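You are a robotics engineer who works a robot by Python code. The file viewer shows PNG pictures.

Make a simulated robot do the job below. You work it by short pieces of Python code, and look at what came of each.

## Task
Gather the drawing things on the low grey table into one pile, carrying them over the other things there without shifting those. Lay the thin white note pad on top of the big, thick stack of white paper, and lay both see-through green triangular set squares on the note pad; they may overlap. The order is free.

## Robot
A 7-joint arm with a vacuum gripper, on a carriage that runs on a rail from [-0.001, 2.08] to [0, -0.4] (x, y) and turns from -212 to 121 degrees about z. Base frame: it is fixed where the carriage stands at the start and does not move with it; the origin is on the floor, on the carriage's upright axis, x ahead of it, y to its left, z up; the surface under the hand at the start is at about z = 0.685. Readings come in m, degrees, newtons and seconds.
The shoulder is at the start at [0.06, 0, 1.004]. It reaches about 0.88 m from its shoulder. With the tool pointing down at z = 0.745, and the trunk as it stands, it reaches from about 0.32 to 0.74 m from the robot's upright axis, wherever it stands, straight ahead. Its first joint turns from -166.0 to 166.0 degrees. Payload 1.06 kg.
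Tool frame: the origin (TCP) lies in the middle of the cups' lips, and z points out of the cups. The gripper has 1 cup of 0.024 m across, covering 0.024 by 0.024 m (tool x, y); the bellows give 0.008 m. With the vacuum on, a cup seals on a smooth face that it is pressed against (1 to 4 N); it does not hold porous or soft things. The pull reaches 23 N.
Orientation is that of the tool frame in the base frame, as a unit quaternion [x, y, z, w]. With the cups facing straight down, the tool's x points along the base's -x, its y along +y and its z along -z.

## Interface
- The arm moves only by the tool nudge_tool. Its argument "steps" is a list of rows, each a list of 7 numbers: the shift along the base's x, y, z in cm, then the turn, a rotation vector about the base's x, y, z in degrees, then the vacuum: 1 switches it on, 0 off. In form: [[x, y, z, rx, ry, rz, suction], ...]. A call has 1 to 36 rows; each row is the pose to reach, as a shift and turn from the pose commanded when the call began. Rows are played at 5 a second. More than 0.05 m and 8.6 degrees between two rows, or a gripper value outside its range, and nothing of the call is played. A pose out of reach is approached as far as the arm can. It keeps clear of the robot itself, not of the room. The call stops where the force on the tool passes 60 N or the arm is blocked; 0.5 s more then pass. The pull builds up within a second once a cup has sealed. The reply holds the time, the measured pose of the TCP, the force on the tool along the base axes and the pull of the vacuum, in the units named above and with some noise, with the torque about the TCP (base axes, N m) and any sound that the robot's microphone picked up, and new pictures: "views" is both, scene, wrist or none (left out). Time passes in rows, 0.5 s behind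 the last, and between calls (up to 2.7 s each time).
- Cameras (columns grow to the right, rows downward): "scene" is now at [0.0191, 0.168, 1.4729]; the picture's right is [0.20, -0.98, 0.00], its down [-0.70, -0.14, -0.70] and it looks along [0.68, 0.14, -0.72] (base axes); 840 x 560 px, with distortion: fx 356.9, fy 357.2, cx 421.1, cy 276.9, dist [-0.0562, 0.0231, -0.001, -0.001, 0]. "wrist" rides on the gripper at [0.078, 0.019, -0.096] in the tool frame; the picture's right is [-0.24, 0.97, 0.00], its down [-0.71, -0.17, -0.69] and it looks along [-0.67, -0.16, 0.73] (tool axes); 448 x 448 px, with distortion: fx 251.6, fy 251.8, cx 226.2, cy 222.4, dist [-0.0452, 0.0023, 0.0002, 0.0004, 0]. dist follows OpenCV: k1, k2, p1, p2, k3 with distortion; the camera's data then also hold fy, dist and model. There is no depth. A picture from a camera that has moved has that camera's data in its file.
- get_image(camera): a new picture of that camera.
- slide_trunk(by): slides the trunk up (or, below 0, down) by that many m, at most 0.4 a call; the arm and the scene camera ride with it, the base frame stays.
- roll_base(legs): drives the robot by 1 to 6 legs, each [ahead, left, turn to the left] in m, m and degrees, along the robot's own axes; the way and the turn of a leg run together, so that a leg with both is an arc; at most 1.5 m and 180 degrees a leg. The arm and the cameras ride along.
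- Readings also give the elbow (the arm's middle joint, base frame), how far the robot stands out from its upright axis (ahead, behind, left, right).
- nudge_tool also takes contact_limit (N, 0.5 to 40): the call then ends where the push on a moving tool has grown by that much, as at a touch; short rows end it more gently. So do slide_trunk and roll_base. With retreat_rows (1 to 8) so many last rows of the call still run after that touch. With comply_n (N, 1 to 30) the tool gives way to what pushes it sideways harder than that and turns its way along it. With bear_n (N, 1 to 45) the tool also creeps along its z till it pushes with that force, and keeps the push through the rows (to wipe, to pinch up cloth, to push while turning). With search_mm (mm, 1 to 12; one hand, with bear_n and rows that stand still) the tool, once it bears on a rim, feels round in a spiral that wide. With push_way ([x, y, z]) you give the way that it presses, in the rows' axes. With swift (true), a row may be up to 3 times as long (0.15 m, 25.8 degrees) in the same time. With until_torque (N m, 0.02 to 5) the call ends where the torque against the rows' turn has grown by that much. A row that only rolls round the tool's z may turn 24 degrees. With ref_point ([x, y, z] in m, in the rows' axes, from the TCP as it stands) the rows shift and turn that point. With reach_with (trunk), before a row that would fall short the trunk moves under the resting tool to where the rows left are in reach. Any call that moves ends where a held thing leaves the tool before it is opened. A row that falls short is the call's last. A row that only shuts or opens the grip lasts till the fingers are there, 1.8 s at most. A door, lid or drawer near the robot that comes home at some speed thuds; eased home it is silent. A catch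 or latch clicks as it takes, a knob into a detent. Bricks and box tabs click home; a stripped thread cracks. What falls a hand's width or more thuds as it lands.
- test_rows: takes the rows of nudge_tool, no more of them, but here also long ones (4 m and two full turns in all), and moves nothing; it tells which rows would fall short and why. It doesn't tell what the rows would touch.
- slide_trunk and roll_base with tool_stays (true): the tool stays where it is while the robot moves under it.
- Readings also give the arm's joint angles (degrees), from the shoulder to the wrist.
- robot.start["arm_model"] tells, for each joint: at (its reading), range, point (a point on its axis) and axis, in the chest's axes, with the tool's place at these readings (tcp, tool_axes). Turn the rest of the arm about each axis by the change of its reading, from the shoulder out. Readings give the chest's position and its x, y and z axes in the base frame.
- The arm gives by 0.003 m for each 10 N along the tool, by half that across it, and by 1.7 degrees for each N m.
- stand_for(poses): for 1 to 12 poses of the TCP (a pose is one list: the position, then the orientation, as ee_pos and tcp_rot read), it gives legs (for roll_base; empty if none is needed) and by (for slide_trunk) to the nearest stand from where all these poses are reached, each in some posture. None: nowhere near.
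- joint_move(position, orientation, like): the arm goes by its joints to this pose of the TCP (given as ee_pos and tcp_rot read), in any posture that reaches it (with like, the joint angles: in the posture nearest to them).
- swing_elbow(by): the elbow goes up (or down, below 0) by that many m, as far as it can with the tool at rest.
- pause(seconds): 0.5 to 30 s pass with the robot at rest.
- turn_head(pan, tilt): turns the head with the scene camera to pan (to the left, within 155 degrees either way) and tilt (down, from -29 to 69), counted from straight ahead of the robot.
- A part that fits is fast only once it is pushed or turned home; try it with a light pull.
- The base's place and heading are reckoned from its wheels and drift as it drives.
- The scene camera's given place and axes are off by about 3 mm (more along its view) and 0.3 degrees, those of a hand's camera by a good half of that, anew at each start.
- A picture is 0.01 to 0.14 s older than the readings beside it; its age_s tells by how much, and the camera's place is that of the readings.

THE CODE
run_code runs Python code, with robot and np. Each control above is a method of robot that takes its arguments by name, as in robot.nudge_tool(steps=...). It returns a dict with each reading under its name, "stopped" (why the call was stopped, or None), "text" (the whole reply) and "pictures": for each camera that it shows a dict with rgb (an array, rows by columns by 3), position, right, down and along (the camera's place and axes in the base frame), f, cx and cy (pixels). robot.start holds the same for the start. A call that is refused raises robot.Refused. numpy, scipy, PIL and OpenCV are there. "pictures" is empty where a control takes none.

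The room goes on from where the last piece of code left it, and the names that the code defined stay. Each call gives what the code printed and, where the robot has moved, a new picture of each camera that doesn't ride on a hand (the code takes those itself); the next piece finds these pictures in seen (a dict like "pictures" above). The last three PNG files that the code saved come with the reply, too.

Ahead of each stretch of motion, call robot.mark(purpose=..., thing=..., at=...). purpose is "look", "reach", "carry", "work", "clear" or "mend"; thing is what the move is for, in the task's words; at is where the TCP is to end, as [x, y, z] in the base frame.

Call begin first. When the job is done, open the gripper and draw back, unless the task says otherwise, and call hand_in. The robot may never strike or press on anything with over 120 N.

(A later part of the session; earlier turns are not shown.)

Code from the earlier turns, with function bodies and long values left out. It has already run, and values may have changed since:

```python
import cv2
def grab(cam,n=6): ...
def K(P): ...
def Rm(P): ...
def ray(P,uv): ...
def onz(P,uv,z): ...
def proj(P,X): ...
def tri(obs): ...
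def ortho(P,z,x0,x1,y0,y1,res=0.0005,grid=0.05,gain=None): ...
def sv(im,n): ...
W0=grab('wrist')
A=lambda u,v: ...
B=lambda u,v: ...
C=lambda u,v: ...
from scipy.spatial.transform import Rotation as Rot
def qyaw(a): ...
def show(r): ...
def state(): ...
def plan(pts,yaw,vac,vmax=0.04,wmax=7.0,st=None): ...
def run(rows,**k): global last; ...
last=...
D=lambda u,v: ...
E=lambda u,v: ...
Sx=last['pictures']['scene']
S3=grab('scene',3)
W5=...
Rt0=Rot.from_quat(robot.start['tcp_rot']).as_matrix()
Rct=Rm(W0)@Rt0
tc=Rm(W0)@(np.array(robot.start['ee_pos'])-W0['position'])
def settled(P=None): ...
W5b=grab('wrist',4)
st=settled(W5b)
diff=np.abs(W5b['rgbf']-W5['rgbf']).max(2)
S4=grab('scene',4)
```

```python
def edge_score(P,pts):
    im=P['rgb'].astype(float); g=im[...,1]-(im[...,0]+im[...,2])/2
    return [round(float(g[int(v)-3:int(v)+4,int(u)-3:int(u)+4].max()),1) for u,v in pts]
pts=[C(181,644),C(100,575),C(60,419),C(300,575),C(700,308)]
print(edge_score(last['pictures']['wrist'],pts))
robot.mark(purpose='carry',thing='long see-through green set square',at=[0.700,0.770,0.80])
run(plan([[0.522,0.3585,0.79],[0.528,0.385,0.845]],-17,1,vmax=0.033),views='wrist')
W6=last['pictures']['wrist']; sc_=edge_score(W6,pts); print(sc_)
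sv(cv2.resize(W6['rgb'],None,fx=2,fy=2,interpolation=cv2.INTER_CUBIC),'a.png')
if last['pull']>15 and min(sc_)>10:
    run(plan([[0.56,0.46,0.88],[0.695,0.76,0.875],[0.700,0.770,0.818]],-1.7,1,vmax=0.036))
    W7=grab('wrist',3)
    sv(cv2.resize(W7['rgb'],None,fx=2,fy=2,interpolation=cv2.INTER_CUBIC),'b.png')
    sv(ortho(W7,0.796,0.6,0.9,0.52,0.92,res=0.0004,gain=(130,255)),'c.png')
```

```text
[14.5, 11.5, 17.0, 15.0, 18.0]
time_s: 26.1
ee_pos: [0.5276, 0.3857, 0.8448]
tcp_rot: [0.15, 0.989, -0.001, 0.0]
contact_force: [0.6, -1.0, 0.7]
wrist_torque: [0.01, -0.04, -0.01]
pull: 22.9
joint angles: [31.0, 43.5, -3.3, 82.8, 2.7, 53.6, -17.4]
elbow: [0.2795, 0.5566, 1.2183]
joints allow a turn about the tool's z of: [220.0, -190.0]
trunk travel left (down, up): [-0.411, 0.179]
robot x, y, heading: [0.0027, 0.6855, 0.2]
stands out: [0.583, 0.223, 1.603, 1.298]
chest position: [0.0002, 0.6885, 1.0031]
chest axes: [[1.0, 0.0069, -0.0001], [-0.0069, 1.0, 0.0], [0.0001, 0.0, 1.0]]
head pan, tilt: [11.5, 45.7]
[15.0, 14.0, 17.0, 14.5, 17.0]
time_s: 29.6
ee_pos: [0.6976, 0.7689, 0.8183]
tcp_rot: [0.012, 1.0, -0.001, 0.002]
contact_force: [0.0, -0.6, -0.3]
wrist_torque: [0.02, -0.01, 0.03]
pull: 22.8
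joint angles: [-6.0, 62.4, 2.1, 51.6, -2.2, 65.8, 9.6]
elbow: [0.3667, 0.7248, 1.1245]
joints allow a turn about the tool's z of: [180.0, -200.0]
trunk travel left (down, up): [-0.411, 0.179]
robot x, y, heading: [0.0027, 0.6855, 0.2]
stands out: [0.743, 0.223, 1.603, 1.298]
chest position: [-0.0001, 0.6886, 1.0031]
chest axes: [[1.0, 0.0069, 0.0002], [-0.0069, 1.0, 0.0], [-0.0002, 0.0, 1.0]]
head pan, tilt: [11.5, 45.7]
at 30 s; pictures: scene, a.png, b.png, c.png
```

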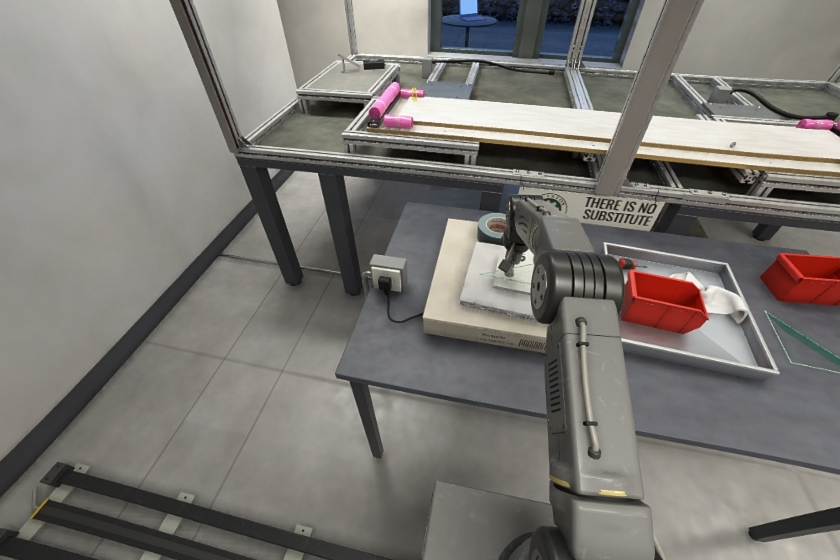

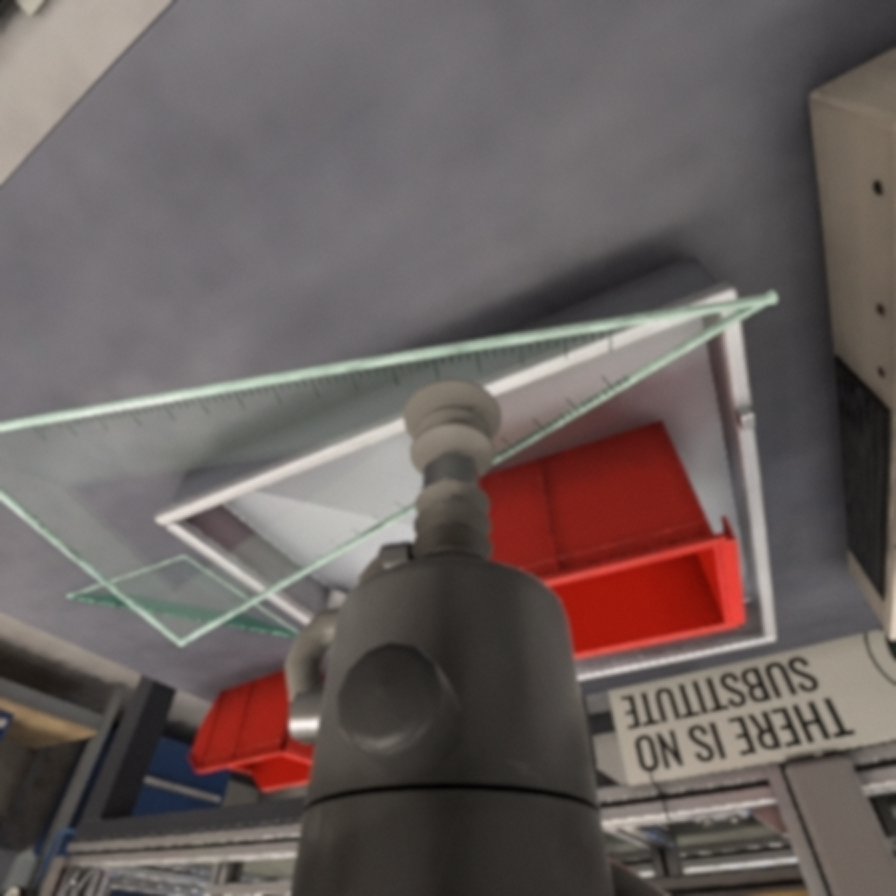

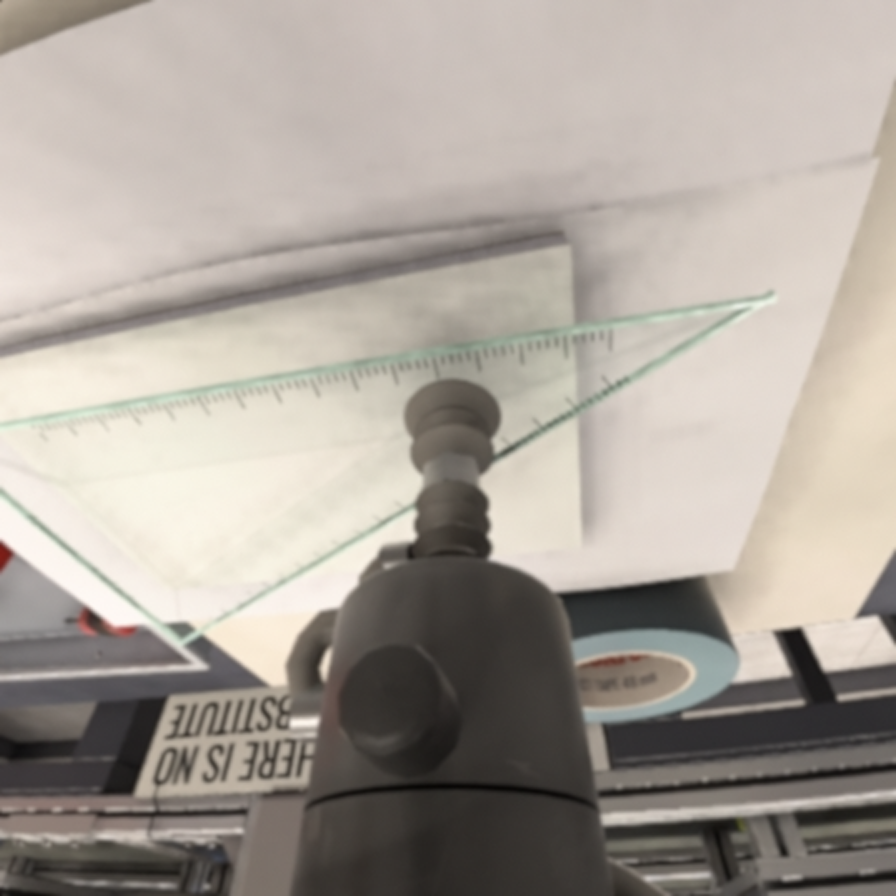

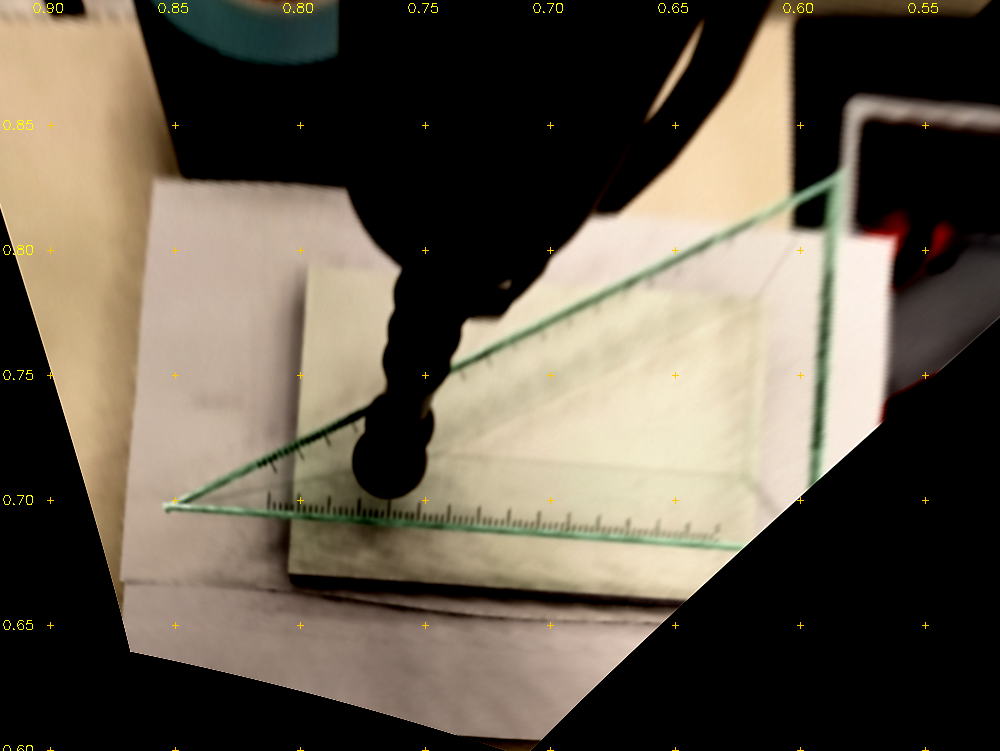

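```python
rows=[[0.2*min(1,i/3),0.1*min(1,i/3),-0.4*i,0,0,0,1] for i in range(1,4)]+[[0.2,0.1,-1.2-0.2*i,0,0,0,1] for i in range(1,10)]
run(rows,contact_limit=2.5)
W8=grab('wrist',3)
sv(cv2.resize(W8['rgb'],None,fx=2,fy=2,interpolation=cv2.INTER_CUBIC),'b.png')
sv(ortho(W8,0.796,0.6,0.9,0.52,0.92,res=0.0004,gain=(130,255)),'c.png')
```

```text
time_s: 31.9
ee_pos: [0.7017, 0.7701, 0.7971]
tcp_rot: [0.012, 1.0, -0.001, 0.002]
contact_force: [-0.1, 0.0, 0.3]
wrist_torque: [0.01, 0.03, 0.02]
pull: 23.2
joint angles: [-6.1, 65.0, 2.0, 50.0, -2.2, 64.8, 9.7]
elbow: [0.3758, 0.7238, 1.1104]
joints allow a turn about the tool's z of: [180.0, -200.0]
trunk travel left (down, up): [-0.411, 0.179]
robot x, y, heading: [0.0027, 0.6855, 0.2]
stands out: [0.747, 0.223, 1.603, 1.298]
chest position: [0.0001, 0.6886, 1.003]
chest axes: [[1.0, 0.0069, 0.0], [-0.0069, 1.0, 0.0], [0.0, 0.0, 1.0]]
head pan, tilt: [11.5, 45.7]
stopped in row 9: the force on the tool changed by as much as was asked; the commanded pose now lies on the row's line, as far along as the tool got
at 32 s; pictures: scene, b.png, c.png
```

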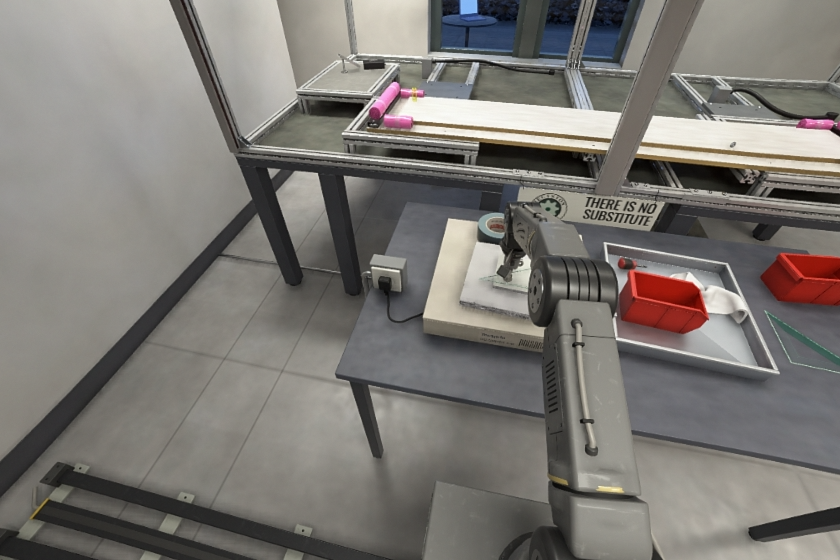

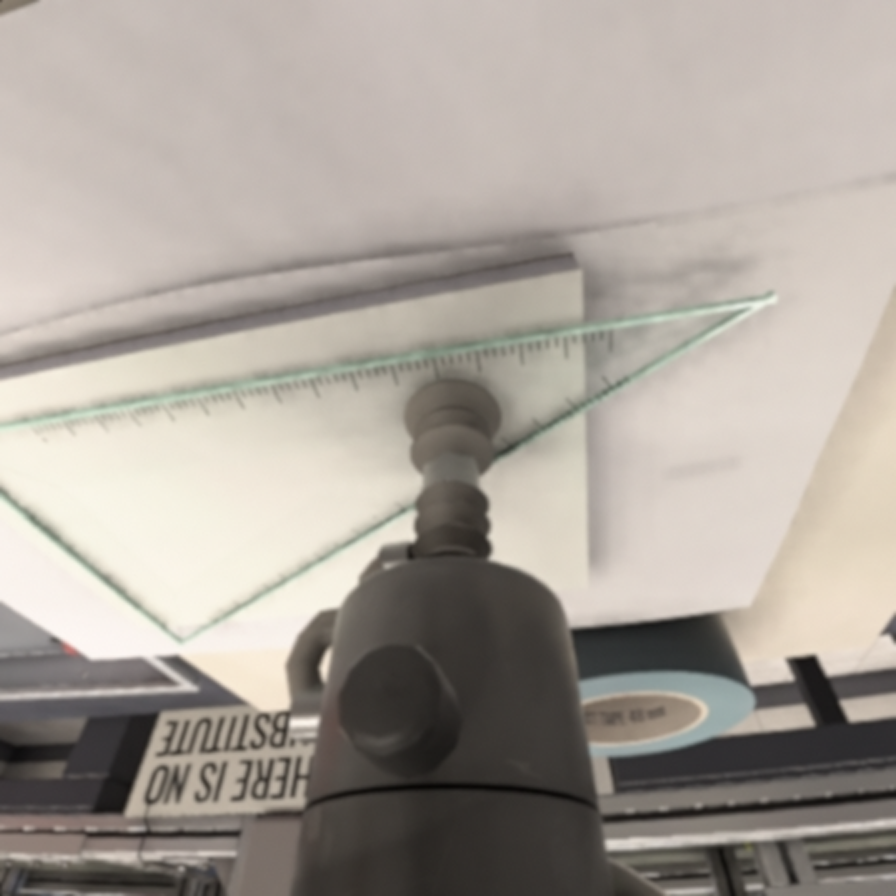

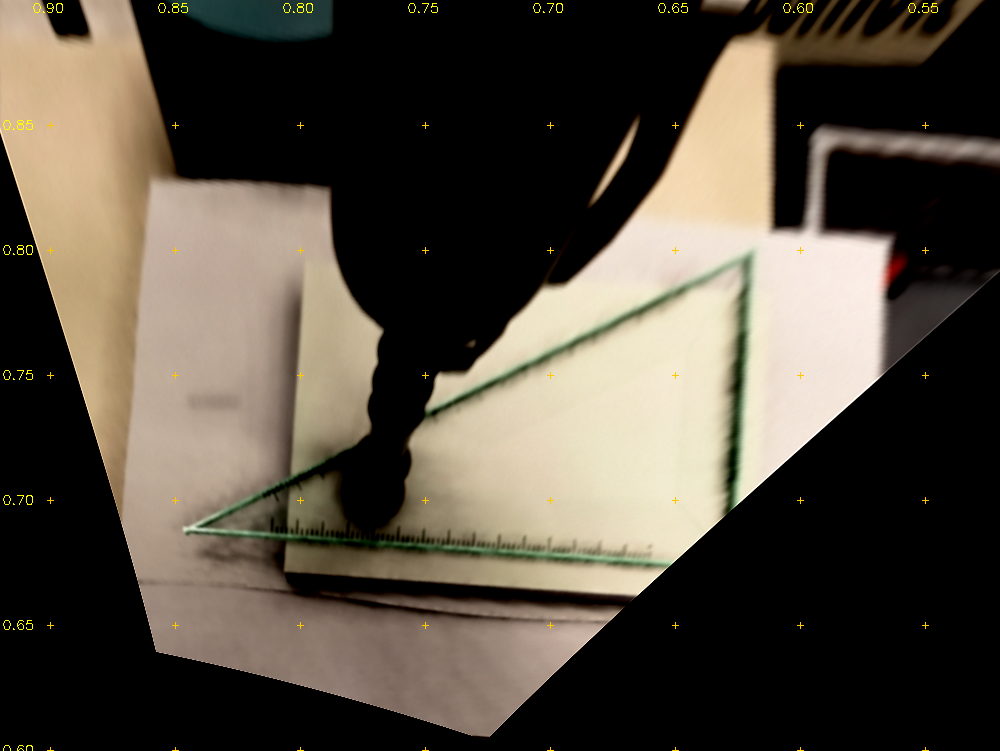

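```python
robot.mark(purpose='clear',thing='long see-through green set square',at=[0.665,0.70,0.885])
rows=[[0,0,0,0,0,0,0],[0,0,0.1,0,0,0,0],[0,0,0.4,0,0,0,0]]+plan([[0.7017,0.7701,0.86],[0.665,0.70,0.885]],25,0,vmax=0.03)
run(rows,views='wrist')
sv(cv2.resize(last['pictures']['wrist']['rgb'],None,fx=2,fy=2,interpolation=cv2.INTER_CUBIC),'a.png')
if last['pull']<1 and not last['stopped']:
    robot.mark(purpose='reach',thing='second see-through green set square',at=[0.670,-0.104,0.687])
    last=robot.roll_base(legs=[[0,-0.67,0]]); print(last['text'])
    S5=grab('scene',3); W9=grab('wrist',3)
    sv(ortho(W9,0.686,0.6,0.9,-0.2,0.1,res=0.0003,grid=0.02,gain=(60,200)),'b.png')
    sv(ortho(S5,0.797,0.56,0.9,0.5,0.92,res=0.0004,gain=(130,255)),'c.png')
```

```text
time_s: 34.8
ee_pos: [0.6672, 0.7001, 0.8838]
tcp_rot: [-0.216, 0.976, -0.001, 0.0]
contact_force: [-0.3, 0.0, 0.5]
wrist_torque: [0.01, 0.01, -0.03]
pull: 0.1
joint angles: [3.1, 49.3, 6.9, 65.5, -5.9, 65.5, -20.7]
elbow: [0.3341, 0.6816, 1.1934]
joints allow a turn about the tool's z of: [220.0, -170.0]
trunk travel left (down, up): [-0.411, 0.179]
robot x, y, heading: [0.0027, 0.6855, 0.2]
stands out: [0.71, 0.223, 1.603, 1.298]
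chest position: [0.0002, 0.6886, 1.0031]
chest axes: [[1.0, 0.0069, -0.0001], [-0.0069, 1.0, 0.0], [0.0001, 0.0, 1.0]]
head pan, tilt: [11.5, 45.7]
time_s: 38.7
ee_pos: [0.6661, 0.0144, 0.8832]
tcp_rot: [-0.216, 0.976, -0.001, 0.0]
contact_force: [0.4, 0.7, -0.4]
wrist_torque: [-0.01, 0.02, -0.01]
pull: 0.0
joint angles: [3.1, 49.2, 6.9, 65.5, -5.9, 65.5, -20.6]
elbow: [0.3337, -0.0067, 1.1951]
trunk travel left (down, up): [-0.411, 0.179]
robot x, y, heading: [-0.0002, 0.0015, 0.7]
stands out: [0.71, 0.223, 2.291, 0.611]
chest position: [0.0013, 0.0005, 1.0032]
chest axes: [[1.0, 0.0099, 0.0001], [-0.0099, 1.0, -0.0001], [-0.0001, 0.0001, 1.0]]
head pan, tilt: [11.5, 45.7]
at 39 s; pictures: scene, a.png, b.png, c.png
```

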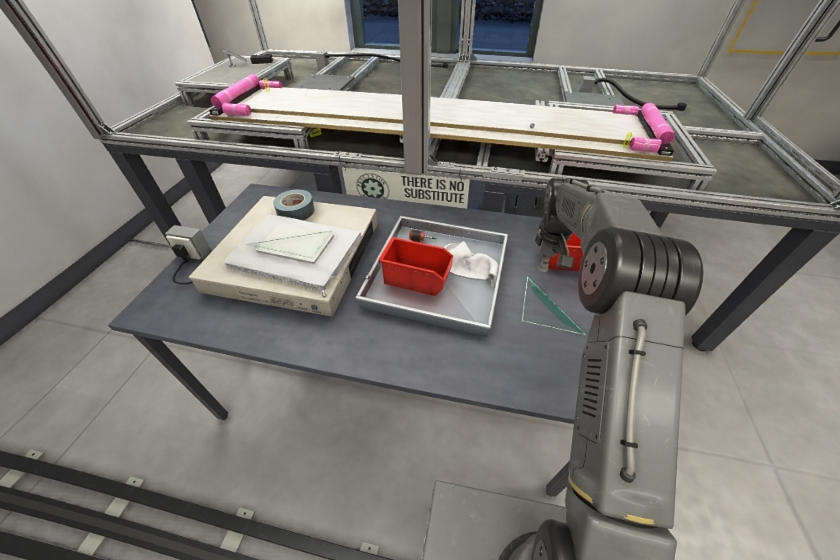

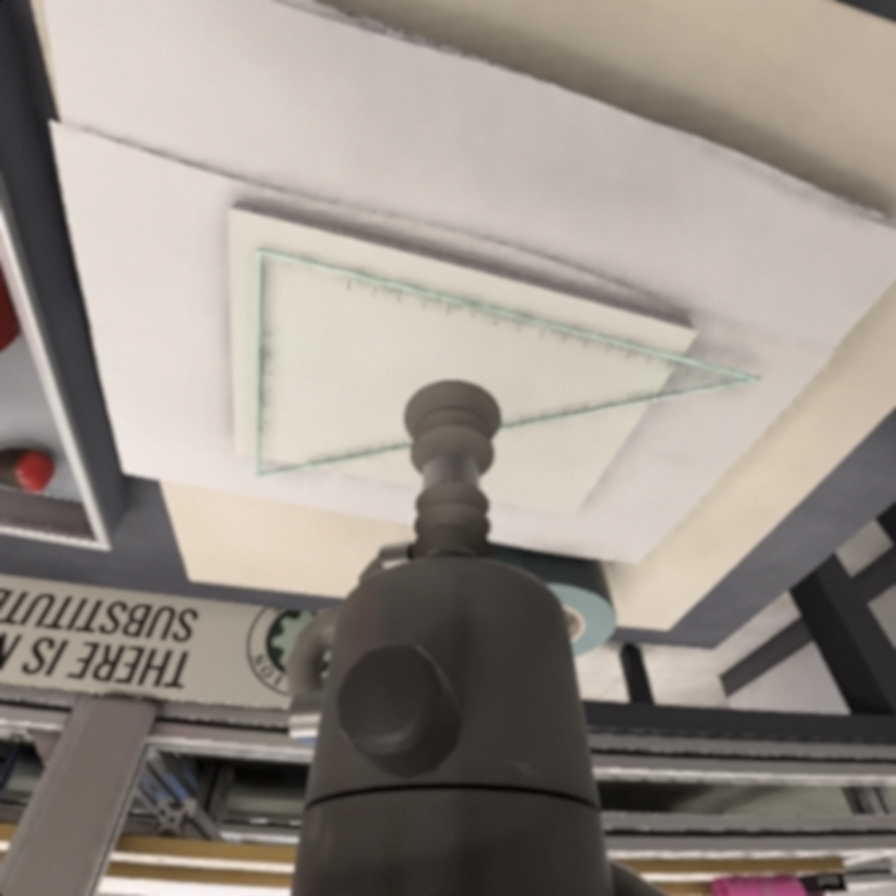

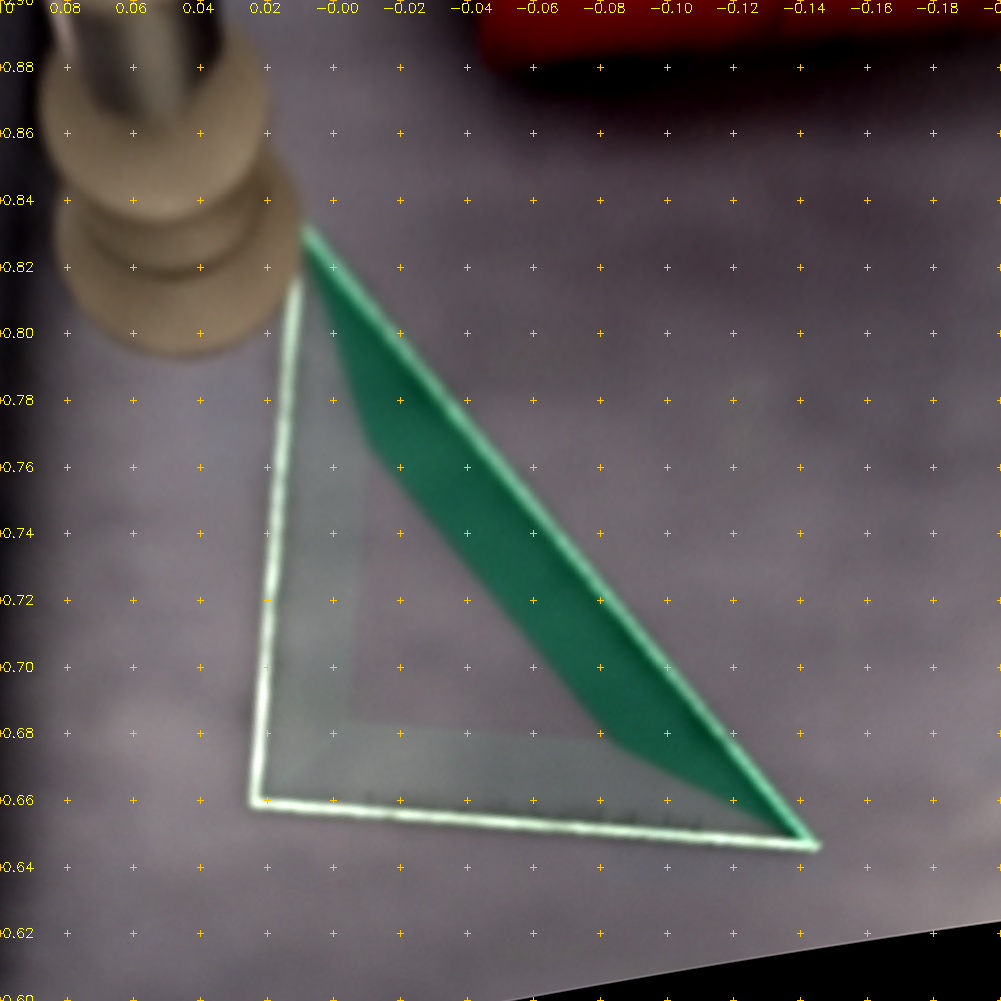

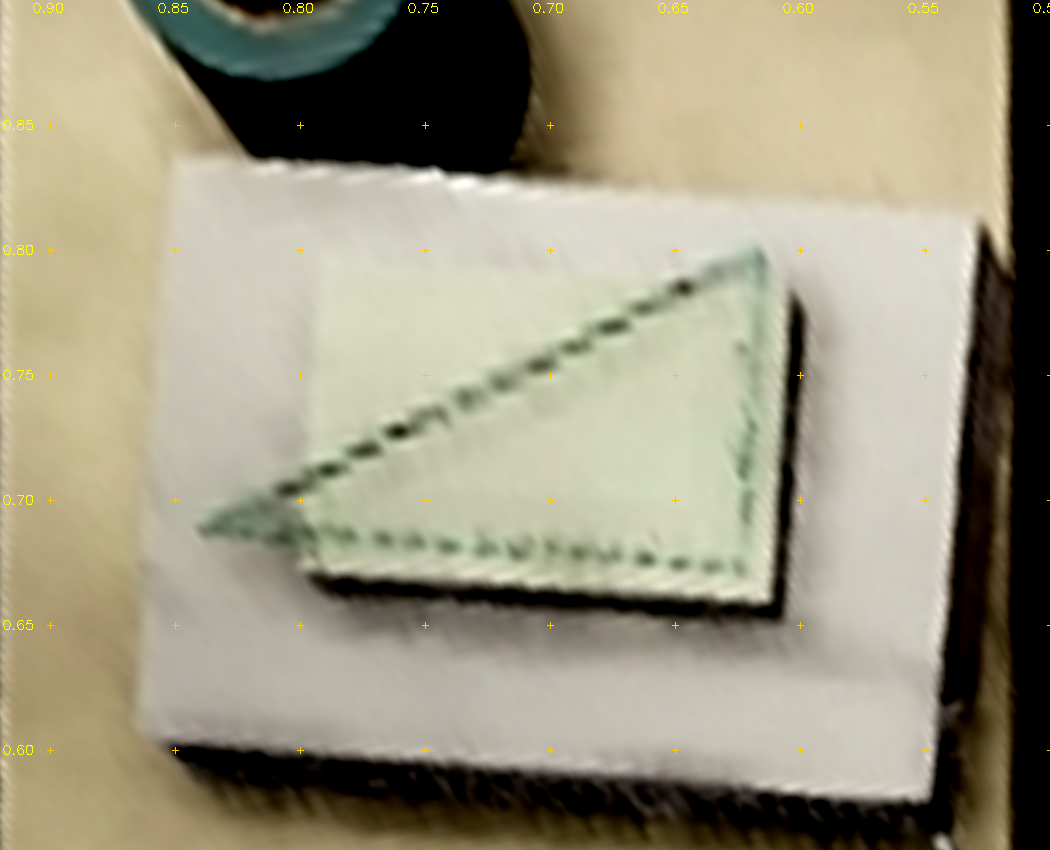

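```python
robot.mark(purpose='reach',thing='second see-through green set square',at=[0.668,-0.1015,0.687])
rows=plan([[0.668,-0.1015,0.80],[0.668,-0.1015,0.712]],67,0,vmax=0.036,wmax=7.5)
print(robot.test_rows(steps=rows)['text'])
run(rows)
W10=grab('wrist',4)
sv(ortho(W10,0.686,0.6,0.9,-0.2,0.1,res=0.0003,grid=0.02,gain=(60,200)),'b.png')
print(settled())
```

```text
every row is in reach
time_s: 40.8
ee_pos: [0.6684, -0.1013, 0.7126]
tcp_rot: [-0.552, 0.834, 0.0, 0.0]
contact_force: [1.2, -0.1, 0.0]
wrist_torque: [-0.04, 0.0, 0.01]
pull: 0.0
joint angles: [16.8, 68.3, 13.0, 60.3, -15.2, 53.0, -69.0]
elbow: [0.3708, -0.0806, 1.09]
joints allow a turn about the tool's z of: [270.0, -120.0]
trunk travel left (down, up): [-0.411, 0.179]
robot x, y, heading: [-0.0001, 0.0011, 0.7]
stands out: [0.713, 0.223, 2.291, 0.611]
chest position: [0.0014, -0.0, 1.0032]
chest axes: [[1.0, 0.0099, 0.0], [-0.0099, 1.0, 0.0], [0.0, 0.0, 1.0]]
head pan, tilt: [11.5, 45.7]
{'ee_pos': array([ 0.668 , -0.1012,  0.7136]), 'tcp_rot': array([-0.5508,  0.8346,  0.0001, -0.0021])}
at 41 s; pictures: scene, b.png
```

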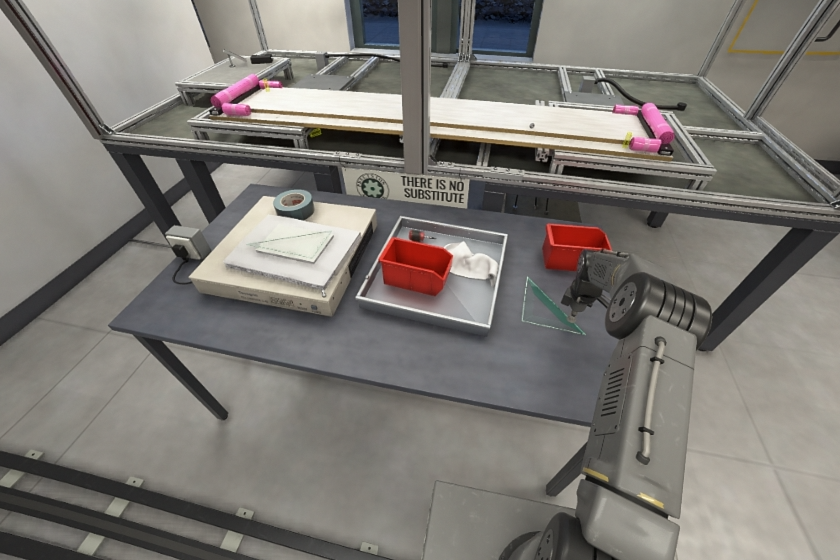

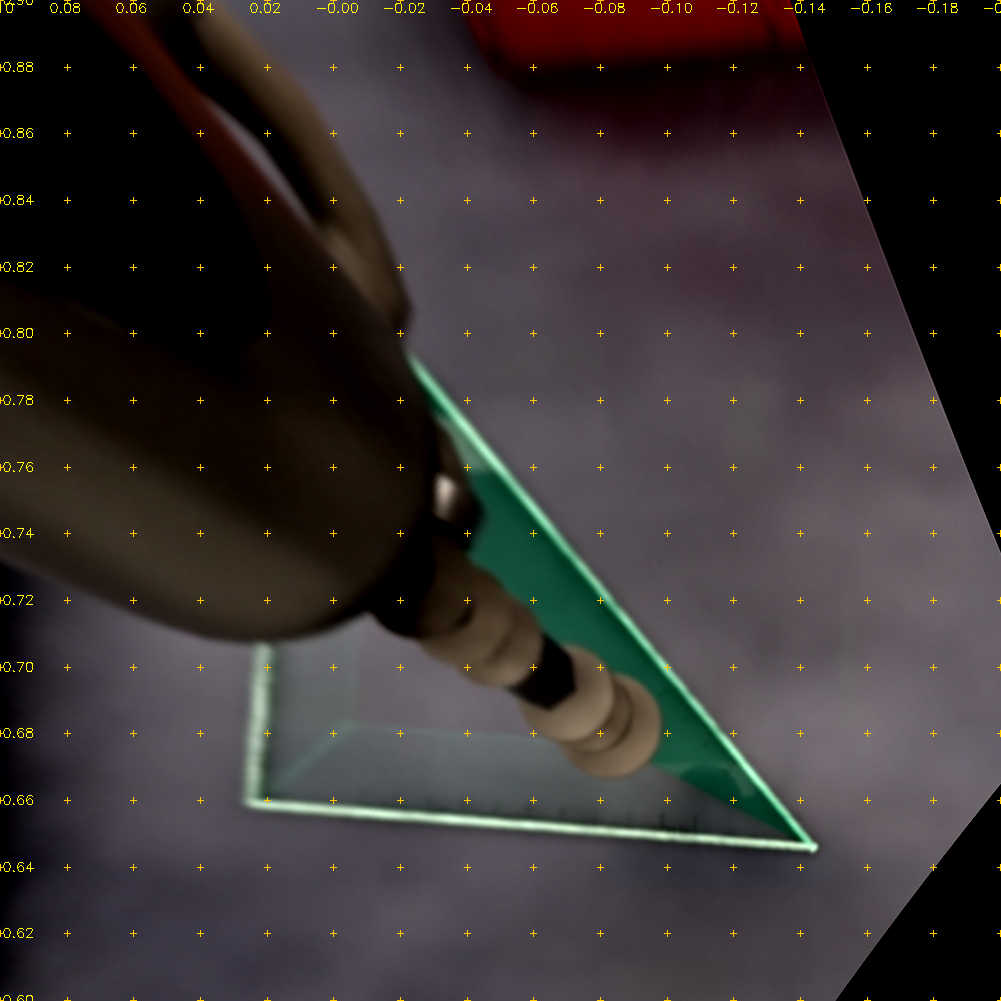

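```python
W10b=grab('wrist',3); ch=(np.abs(W10b['rgbf']-W10['rgbf']).max(2)>40).sum(); print('changed',ch)
if ch<300:
    rows=[[0,0.05,-0.45*i,0,0,0,0] for i in range(1,5)]+[[0,0.05,-1.8-0.22*i,0,0,0,1] for i in range(1,9)]
    run(rows,contact_limit=3)
W11=grab('wrist',3)
sv(cv2.resize(W11['rgb'],None,fx=2,fy=2,interpolation=cv2.INTER_CUBIC),'a.png')
sv(ortho(W11,0.686,0.6,0.9,-0.2,0.1,res=0.0003,grid=0.02,gain=(60,200)),'b.png')
```

```text
changed 0
time_s: 43.2
ee_pos: [0.6682, -0.1011, 0.6873]
tcp_rot: [-0.551, 0.834, -0.001, 0.0]
contact_force: [-1.2, 0.0, 2.4]
wrist_torque: [-0.04, 0.02, 0.01]
pull: 22.9
joint angles: [16.4, 71.4, 12.6, 58.9, -15.5, 51.3, -68.7]
elbow: [0.3751, -0.08, 1.0748]
joints allow a turn about the tool's z of: [270.0, -120.0]
trunk travel left (down, up): [-0.411, 0.179]
robot x, y, heading: [-0.0001, 0.0011, 0.7]
stands out: [0.713, 0.223, 2.291, 0.611]
chest position: [0.0013, -0.0, 1.0032]
chest axes: [[1.0, 0.0099, 0.0001], [-0.0099, 1.0, 0.0], [-0.0001, 0.0, 1.0]]
head pan, tilt: [11.5, 45.7]
stopped in row 10: the force on the tool changed by as much as was asked; the commanded pose now lies on the row's line, as far along as the tool got
at 43 s; pictures: scene, a.png, b.png
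```

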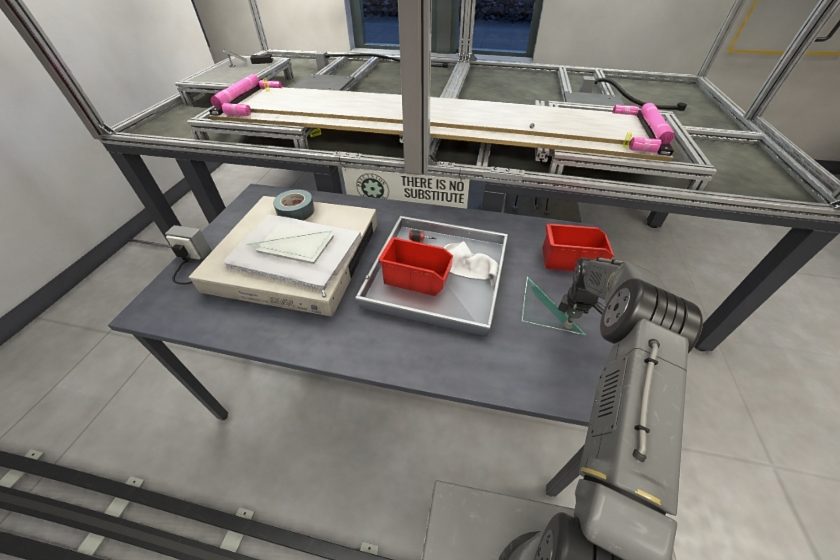

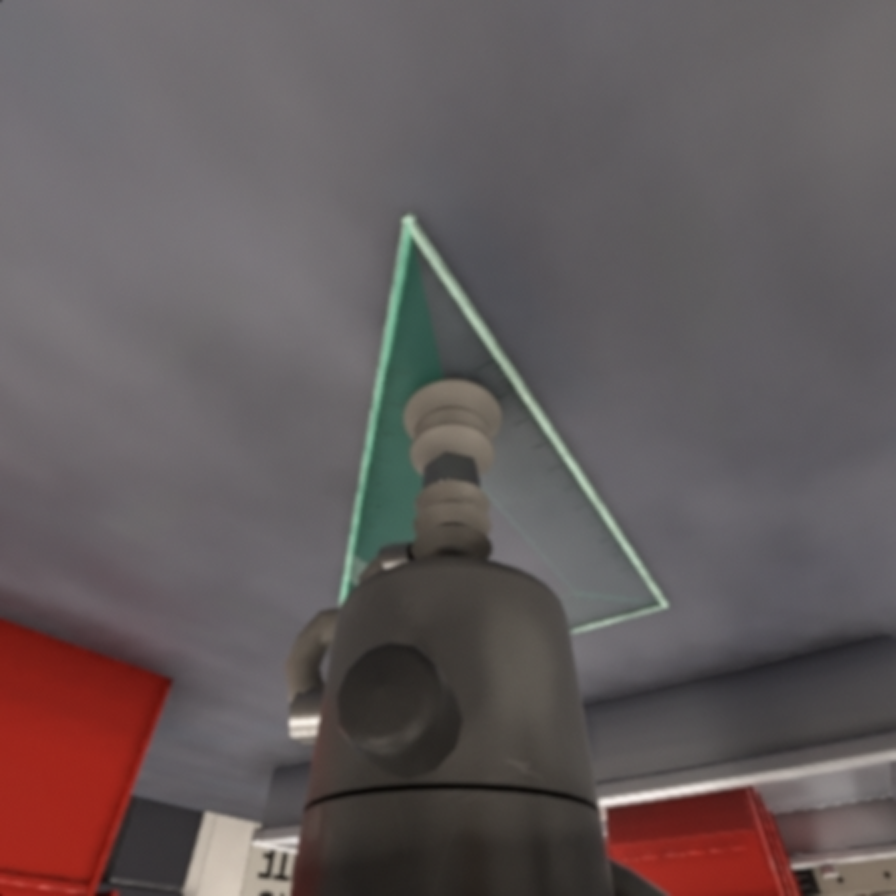

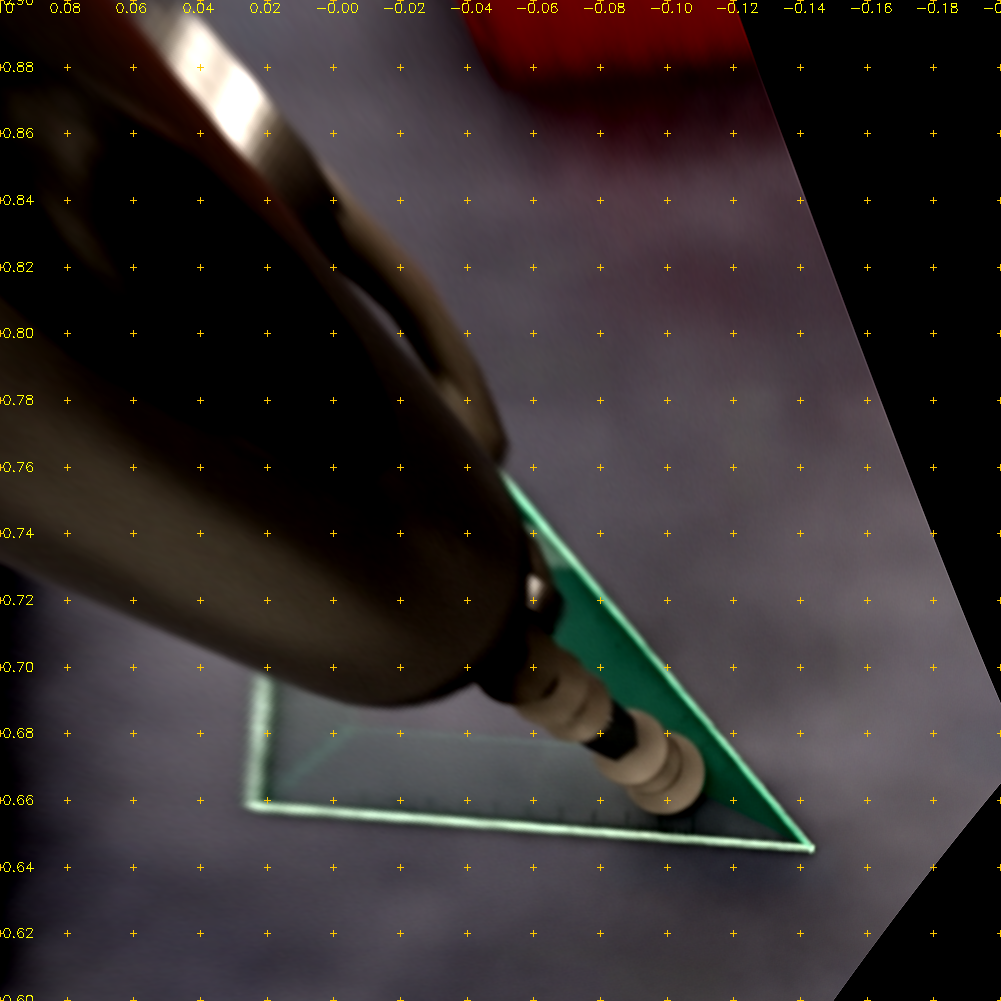

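```python
robot.mark(purpose='carry',thing='second see-through green set square',at=[0.696,0.784,0.801])
p0=np.array(last['ee_pos'])
way=[(0,0,0.8,0),(0,0,2.6,0),(-0.2,0,5.4,0),(-0.6,0.2,8.4,-2),(-1.2,0.7,11.2,-7),(-1.8,1.5,13.6,-14.5),(-2.3,2.6,15.6,-22.5),(-2.6,3.9,17.2,-30.5),(-2.8,5.3,18.4,-38.5),(-2.8,6.7,19.2,-46.5),(-2.8,8.0,19.7,-54.5),(-2.8,9.1,20,-62),(-2.8,9.8,20.1,-67.5),(-2.8,10.1,20.2,-70)]
run([[x,y,z,0,0,a,1] for x,y,z,a in way],views='wrist')
pts=[C(408,218),C(665,603),C(350,570),C(560,445)]
sc_=edge_score(last['pictures']['wrist'],pts); print(sc_)
sv(cv2.resize(last['pictures']['wrist']['rgb'],None,fx=2,fy=2,interpolation=cv2.INTER_CUBIC),'a.png')
if last['pull']>15 and min(sc_)>8 and not last['stopped']:
    last=robot.roll_base(legs=[[0,0.69,0]]); print(last['text'])
    W12=grab('wrist',3)
    sv(ortho(W12,0.796,0.56,0.9,0.5,0.92,res=0.0004,gain=(130,255)),'c.png')
```

```text
time_s: 46.2
ee_pos: [0.6398, 0.0011, 0.8891]
tcp_rot: [0.025, 1.0, -0.001, -0.001]
contact_force: [-0.1, -0.2, 0.0]
wrist_torque: [-0.01, 0.03, 0.01]
pull: 22.8
joint angles: [0.9, 43.6, 0.7, 74.4, -0.6, 62.0, 3.3]
elbow: [0.3176, -0.0036, 1.218]
joints allow a turn about the tool's z of: [190.0, -200.0]
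trunk travel left (down, up): [-0.411, 0.179]
robot x, y, heading: [-0.0001, 0.0011, 0.7]
stands out: [0.682, 0.223, 2.291, 0.611]
chest position: [0.0014, 0.0001, 1.0032]
chest axes: [[1.0, 0.0099, 0.0], [-0.0099, 1.0, -0.0001], [0.0, 0.0001, 1.0]]
head pan, tilt: [11.5, 45.7]
[30.0, 18.5, 34.5, 19.5]
time_s: 50.2
ee_pos: [0.6388, 0.7006, 0.8889]
tcp_rot: [0.028, 1.0, 0.0, 0.0]
contact_force: [-0.1, -0.1, 0.0]
wrist_torque: [0.03, 0.05, 0.04]
pull: 23.1
joint angles: [1.0, 43.6, 0.8, 74.4, -0.6, 62.0, 3.2]
elbow: [0.3139, 0.7024, 1.2207]
trunk travel left (down, up): [-0.411, 0.179]
robot x, y, heading: [0.0008, 0.7051, 0.2]
stands out: [0.682, 0.223, 1.584, 1.316]
chest position: [-0.001, 0.7073, 1.0042]
chest axes: [[1.0, 0.0015, 0.0], [-0.0015, 1.0, -0.0001], [0.0, 0.0001, 1.0]]
head pan, tilt: [11.5, 45.7]
at 50 s; pictures: scene, a.png, c.png
```

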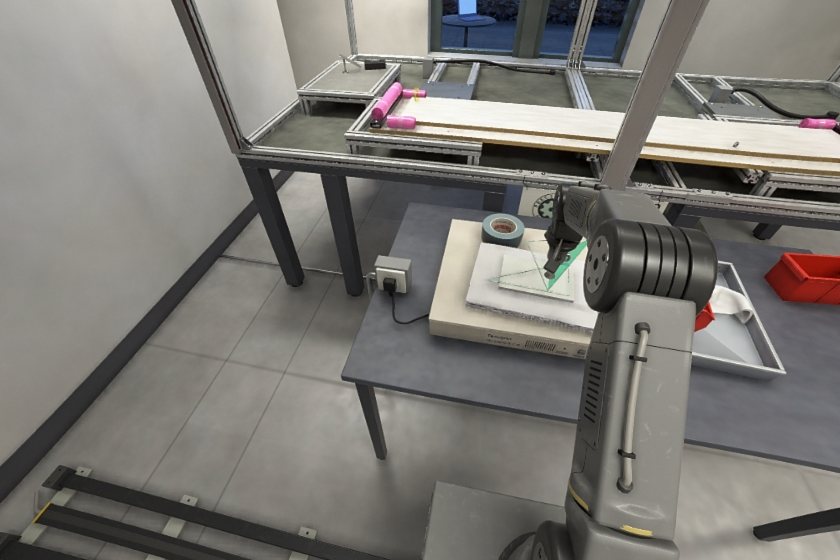

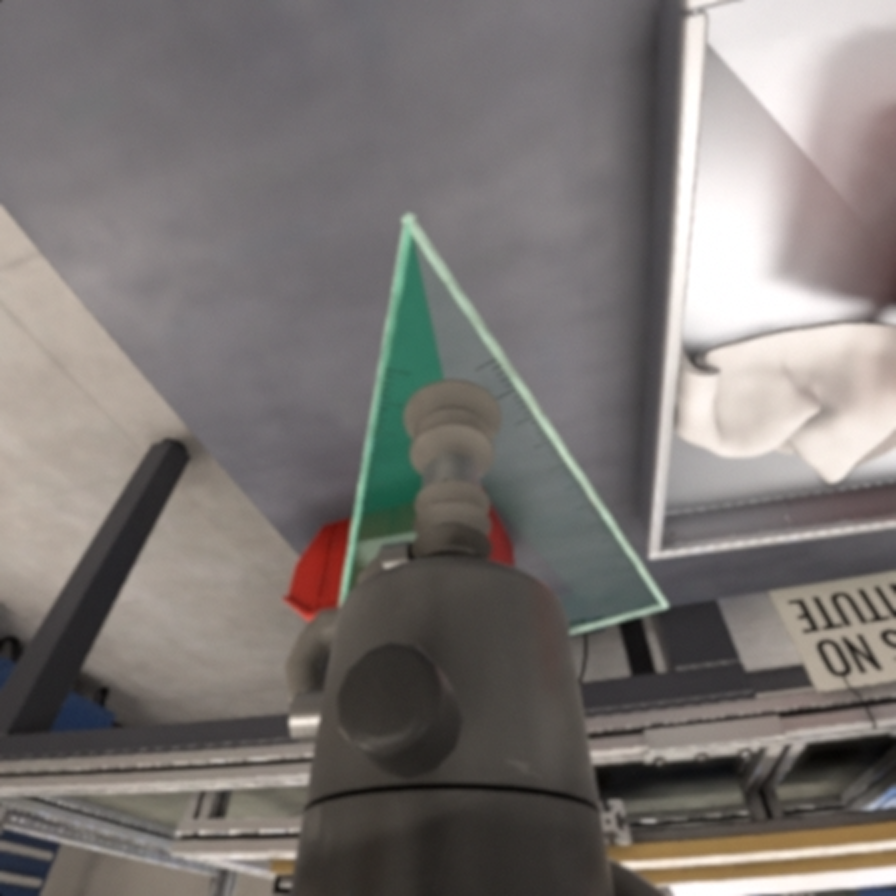

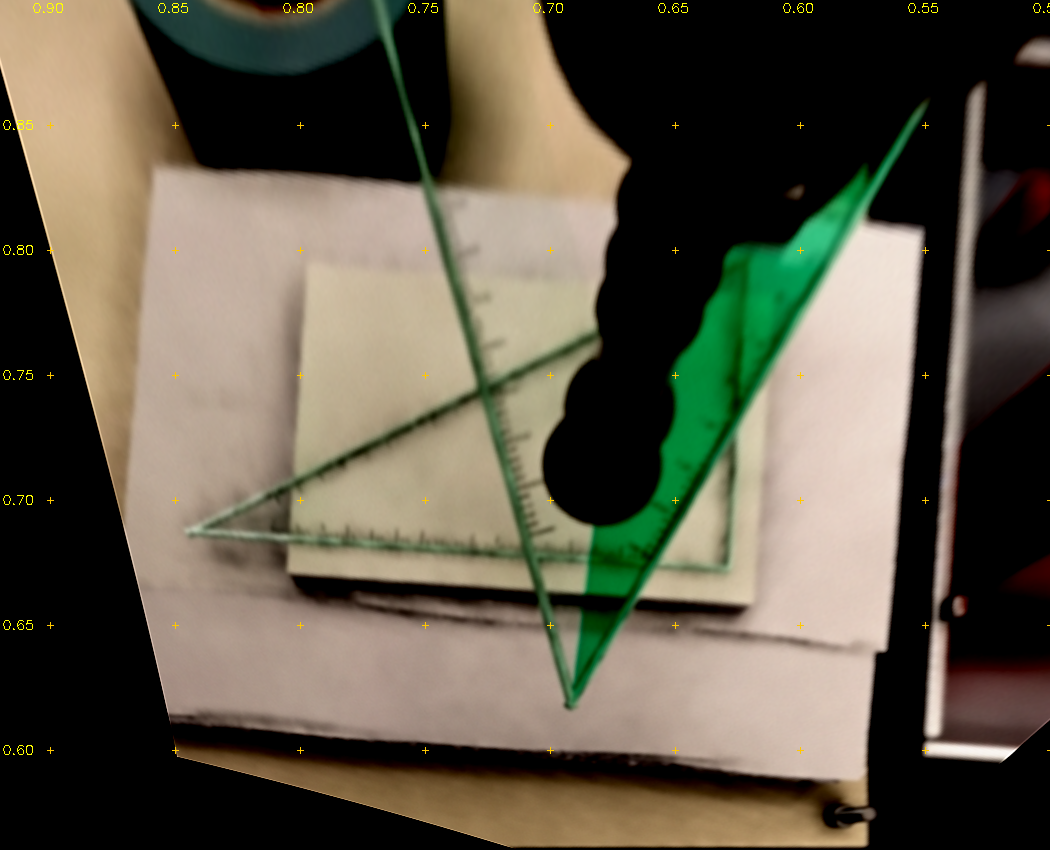

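```python
robot.mark(purpose='carry',thing='second see-through green set square',at=[0.698,0.783,0.801])
rows=plan([[0.696,0.781,0.87],[0.698,0.783,0.819]],-66.7,1,vmax=0.03,wmax=7.5)
print(robot.test_rows(steps=rows)['text'])
run(rows)
if not last['stopped'] and last['pull']>15:
    run([[0,0,-0.4*i,0,0,0,1] for i in range(1,4)]+[[0,0,-1.2-0.2*i,0,0,0,1] for i in range(1,9)],contact_limit=2.5)
W13=grab('wrist',3)
sv(cv2.resize(W13['rgb'],None,fx=2,fy=2,interpolation=cv2.INTER_CUBIC),'b.png')
sv(ortho(W13,0.798,0.56,0.9,0.5,0.92,res=0.0004,gain=(100,255)),'c.png')
```

```text
every row is in reach
time_s: 53.0
ee_pos: [0.6986, 0.7834, 0.8195]
tcp_rot: [0.549, 0.836, -0.001, 0.002]
contact_force: [0.1, -0.1, -0.9]
wrist_torque: [0.05, 0.01, 0.02]
pull: 22.5
joint angles: [-11.6, 62.7, -10.8, 51.7, 10.2, 66.1, 69.2]
elbow: [0.3653, 0.7629, 1.126]
joints allow a turn about the tool's z of: [110.0, -260.0]
trunk travel left (down, up): [-0.411, 0.179]
robot x, y, heading: [0.0008, 0.7055, 0.2]
stands out: [0.741, 0.223, 1.584, 1.316]
chest position: [-0.001, 0.7076, 1.0042]
chest axes: [[1.0, 0.0015, -0.0001], [-0.0015, 1.0, 0.0], [0.0001, 0.0, 1.0]]
head pan, tilt: [11.5, 45.7]
time_s: 55.2
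ee_pos: [0.6984, 0.7826, 0.8014]
tcp_rot: [0.549, 0.836, 0.0, 0.002]
contact_force: [0.3, 0.8, 0.5]
wrist_torque: [0.08, 0.0, 0.0]
pull: 23.2
joint angles: [-11.6, 64.3, -10.6, 51.8, 10.4, 64.5, 69.2]
elbow: [0.3697, 0.7605, 1.1165]
joints allow a turn about the tool's z of: [110.0, -260.0]
trunk travel left (down, up): [-0.411, 0.179]
robot x, y, heading: [0.0008, 0.7055, 0.2]
stands out: [0.741, 0.223, 1.584, 1.316]
chest position: [-0.001, 0.7076, 1.0041]
chest axes: [[1.0, 0.0015, 0.0], [-0.0015, 1.0, 0.0], [0.0, 0.0, 1.0]]
head pan, tilt: [11.5, 45.7]
stopped in row 9: the force on the tool changed by as much as was asked; the commanded pose now lies on the row's line, as far along as the tool got
at 55 s; pictures: scene, b.png, c.png
```

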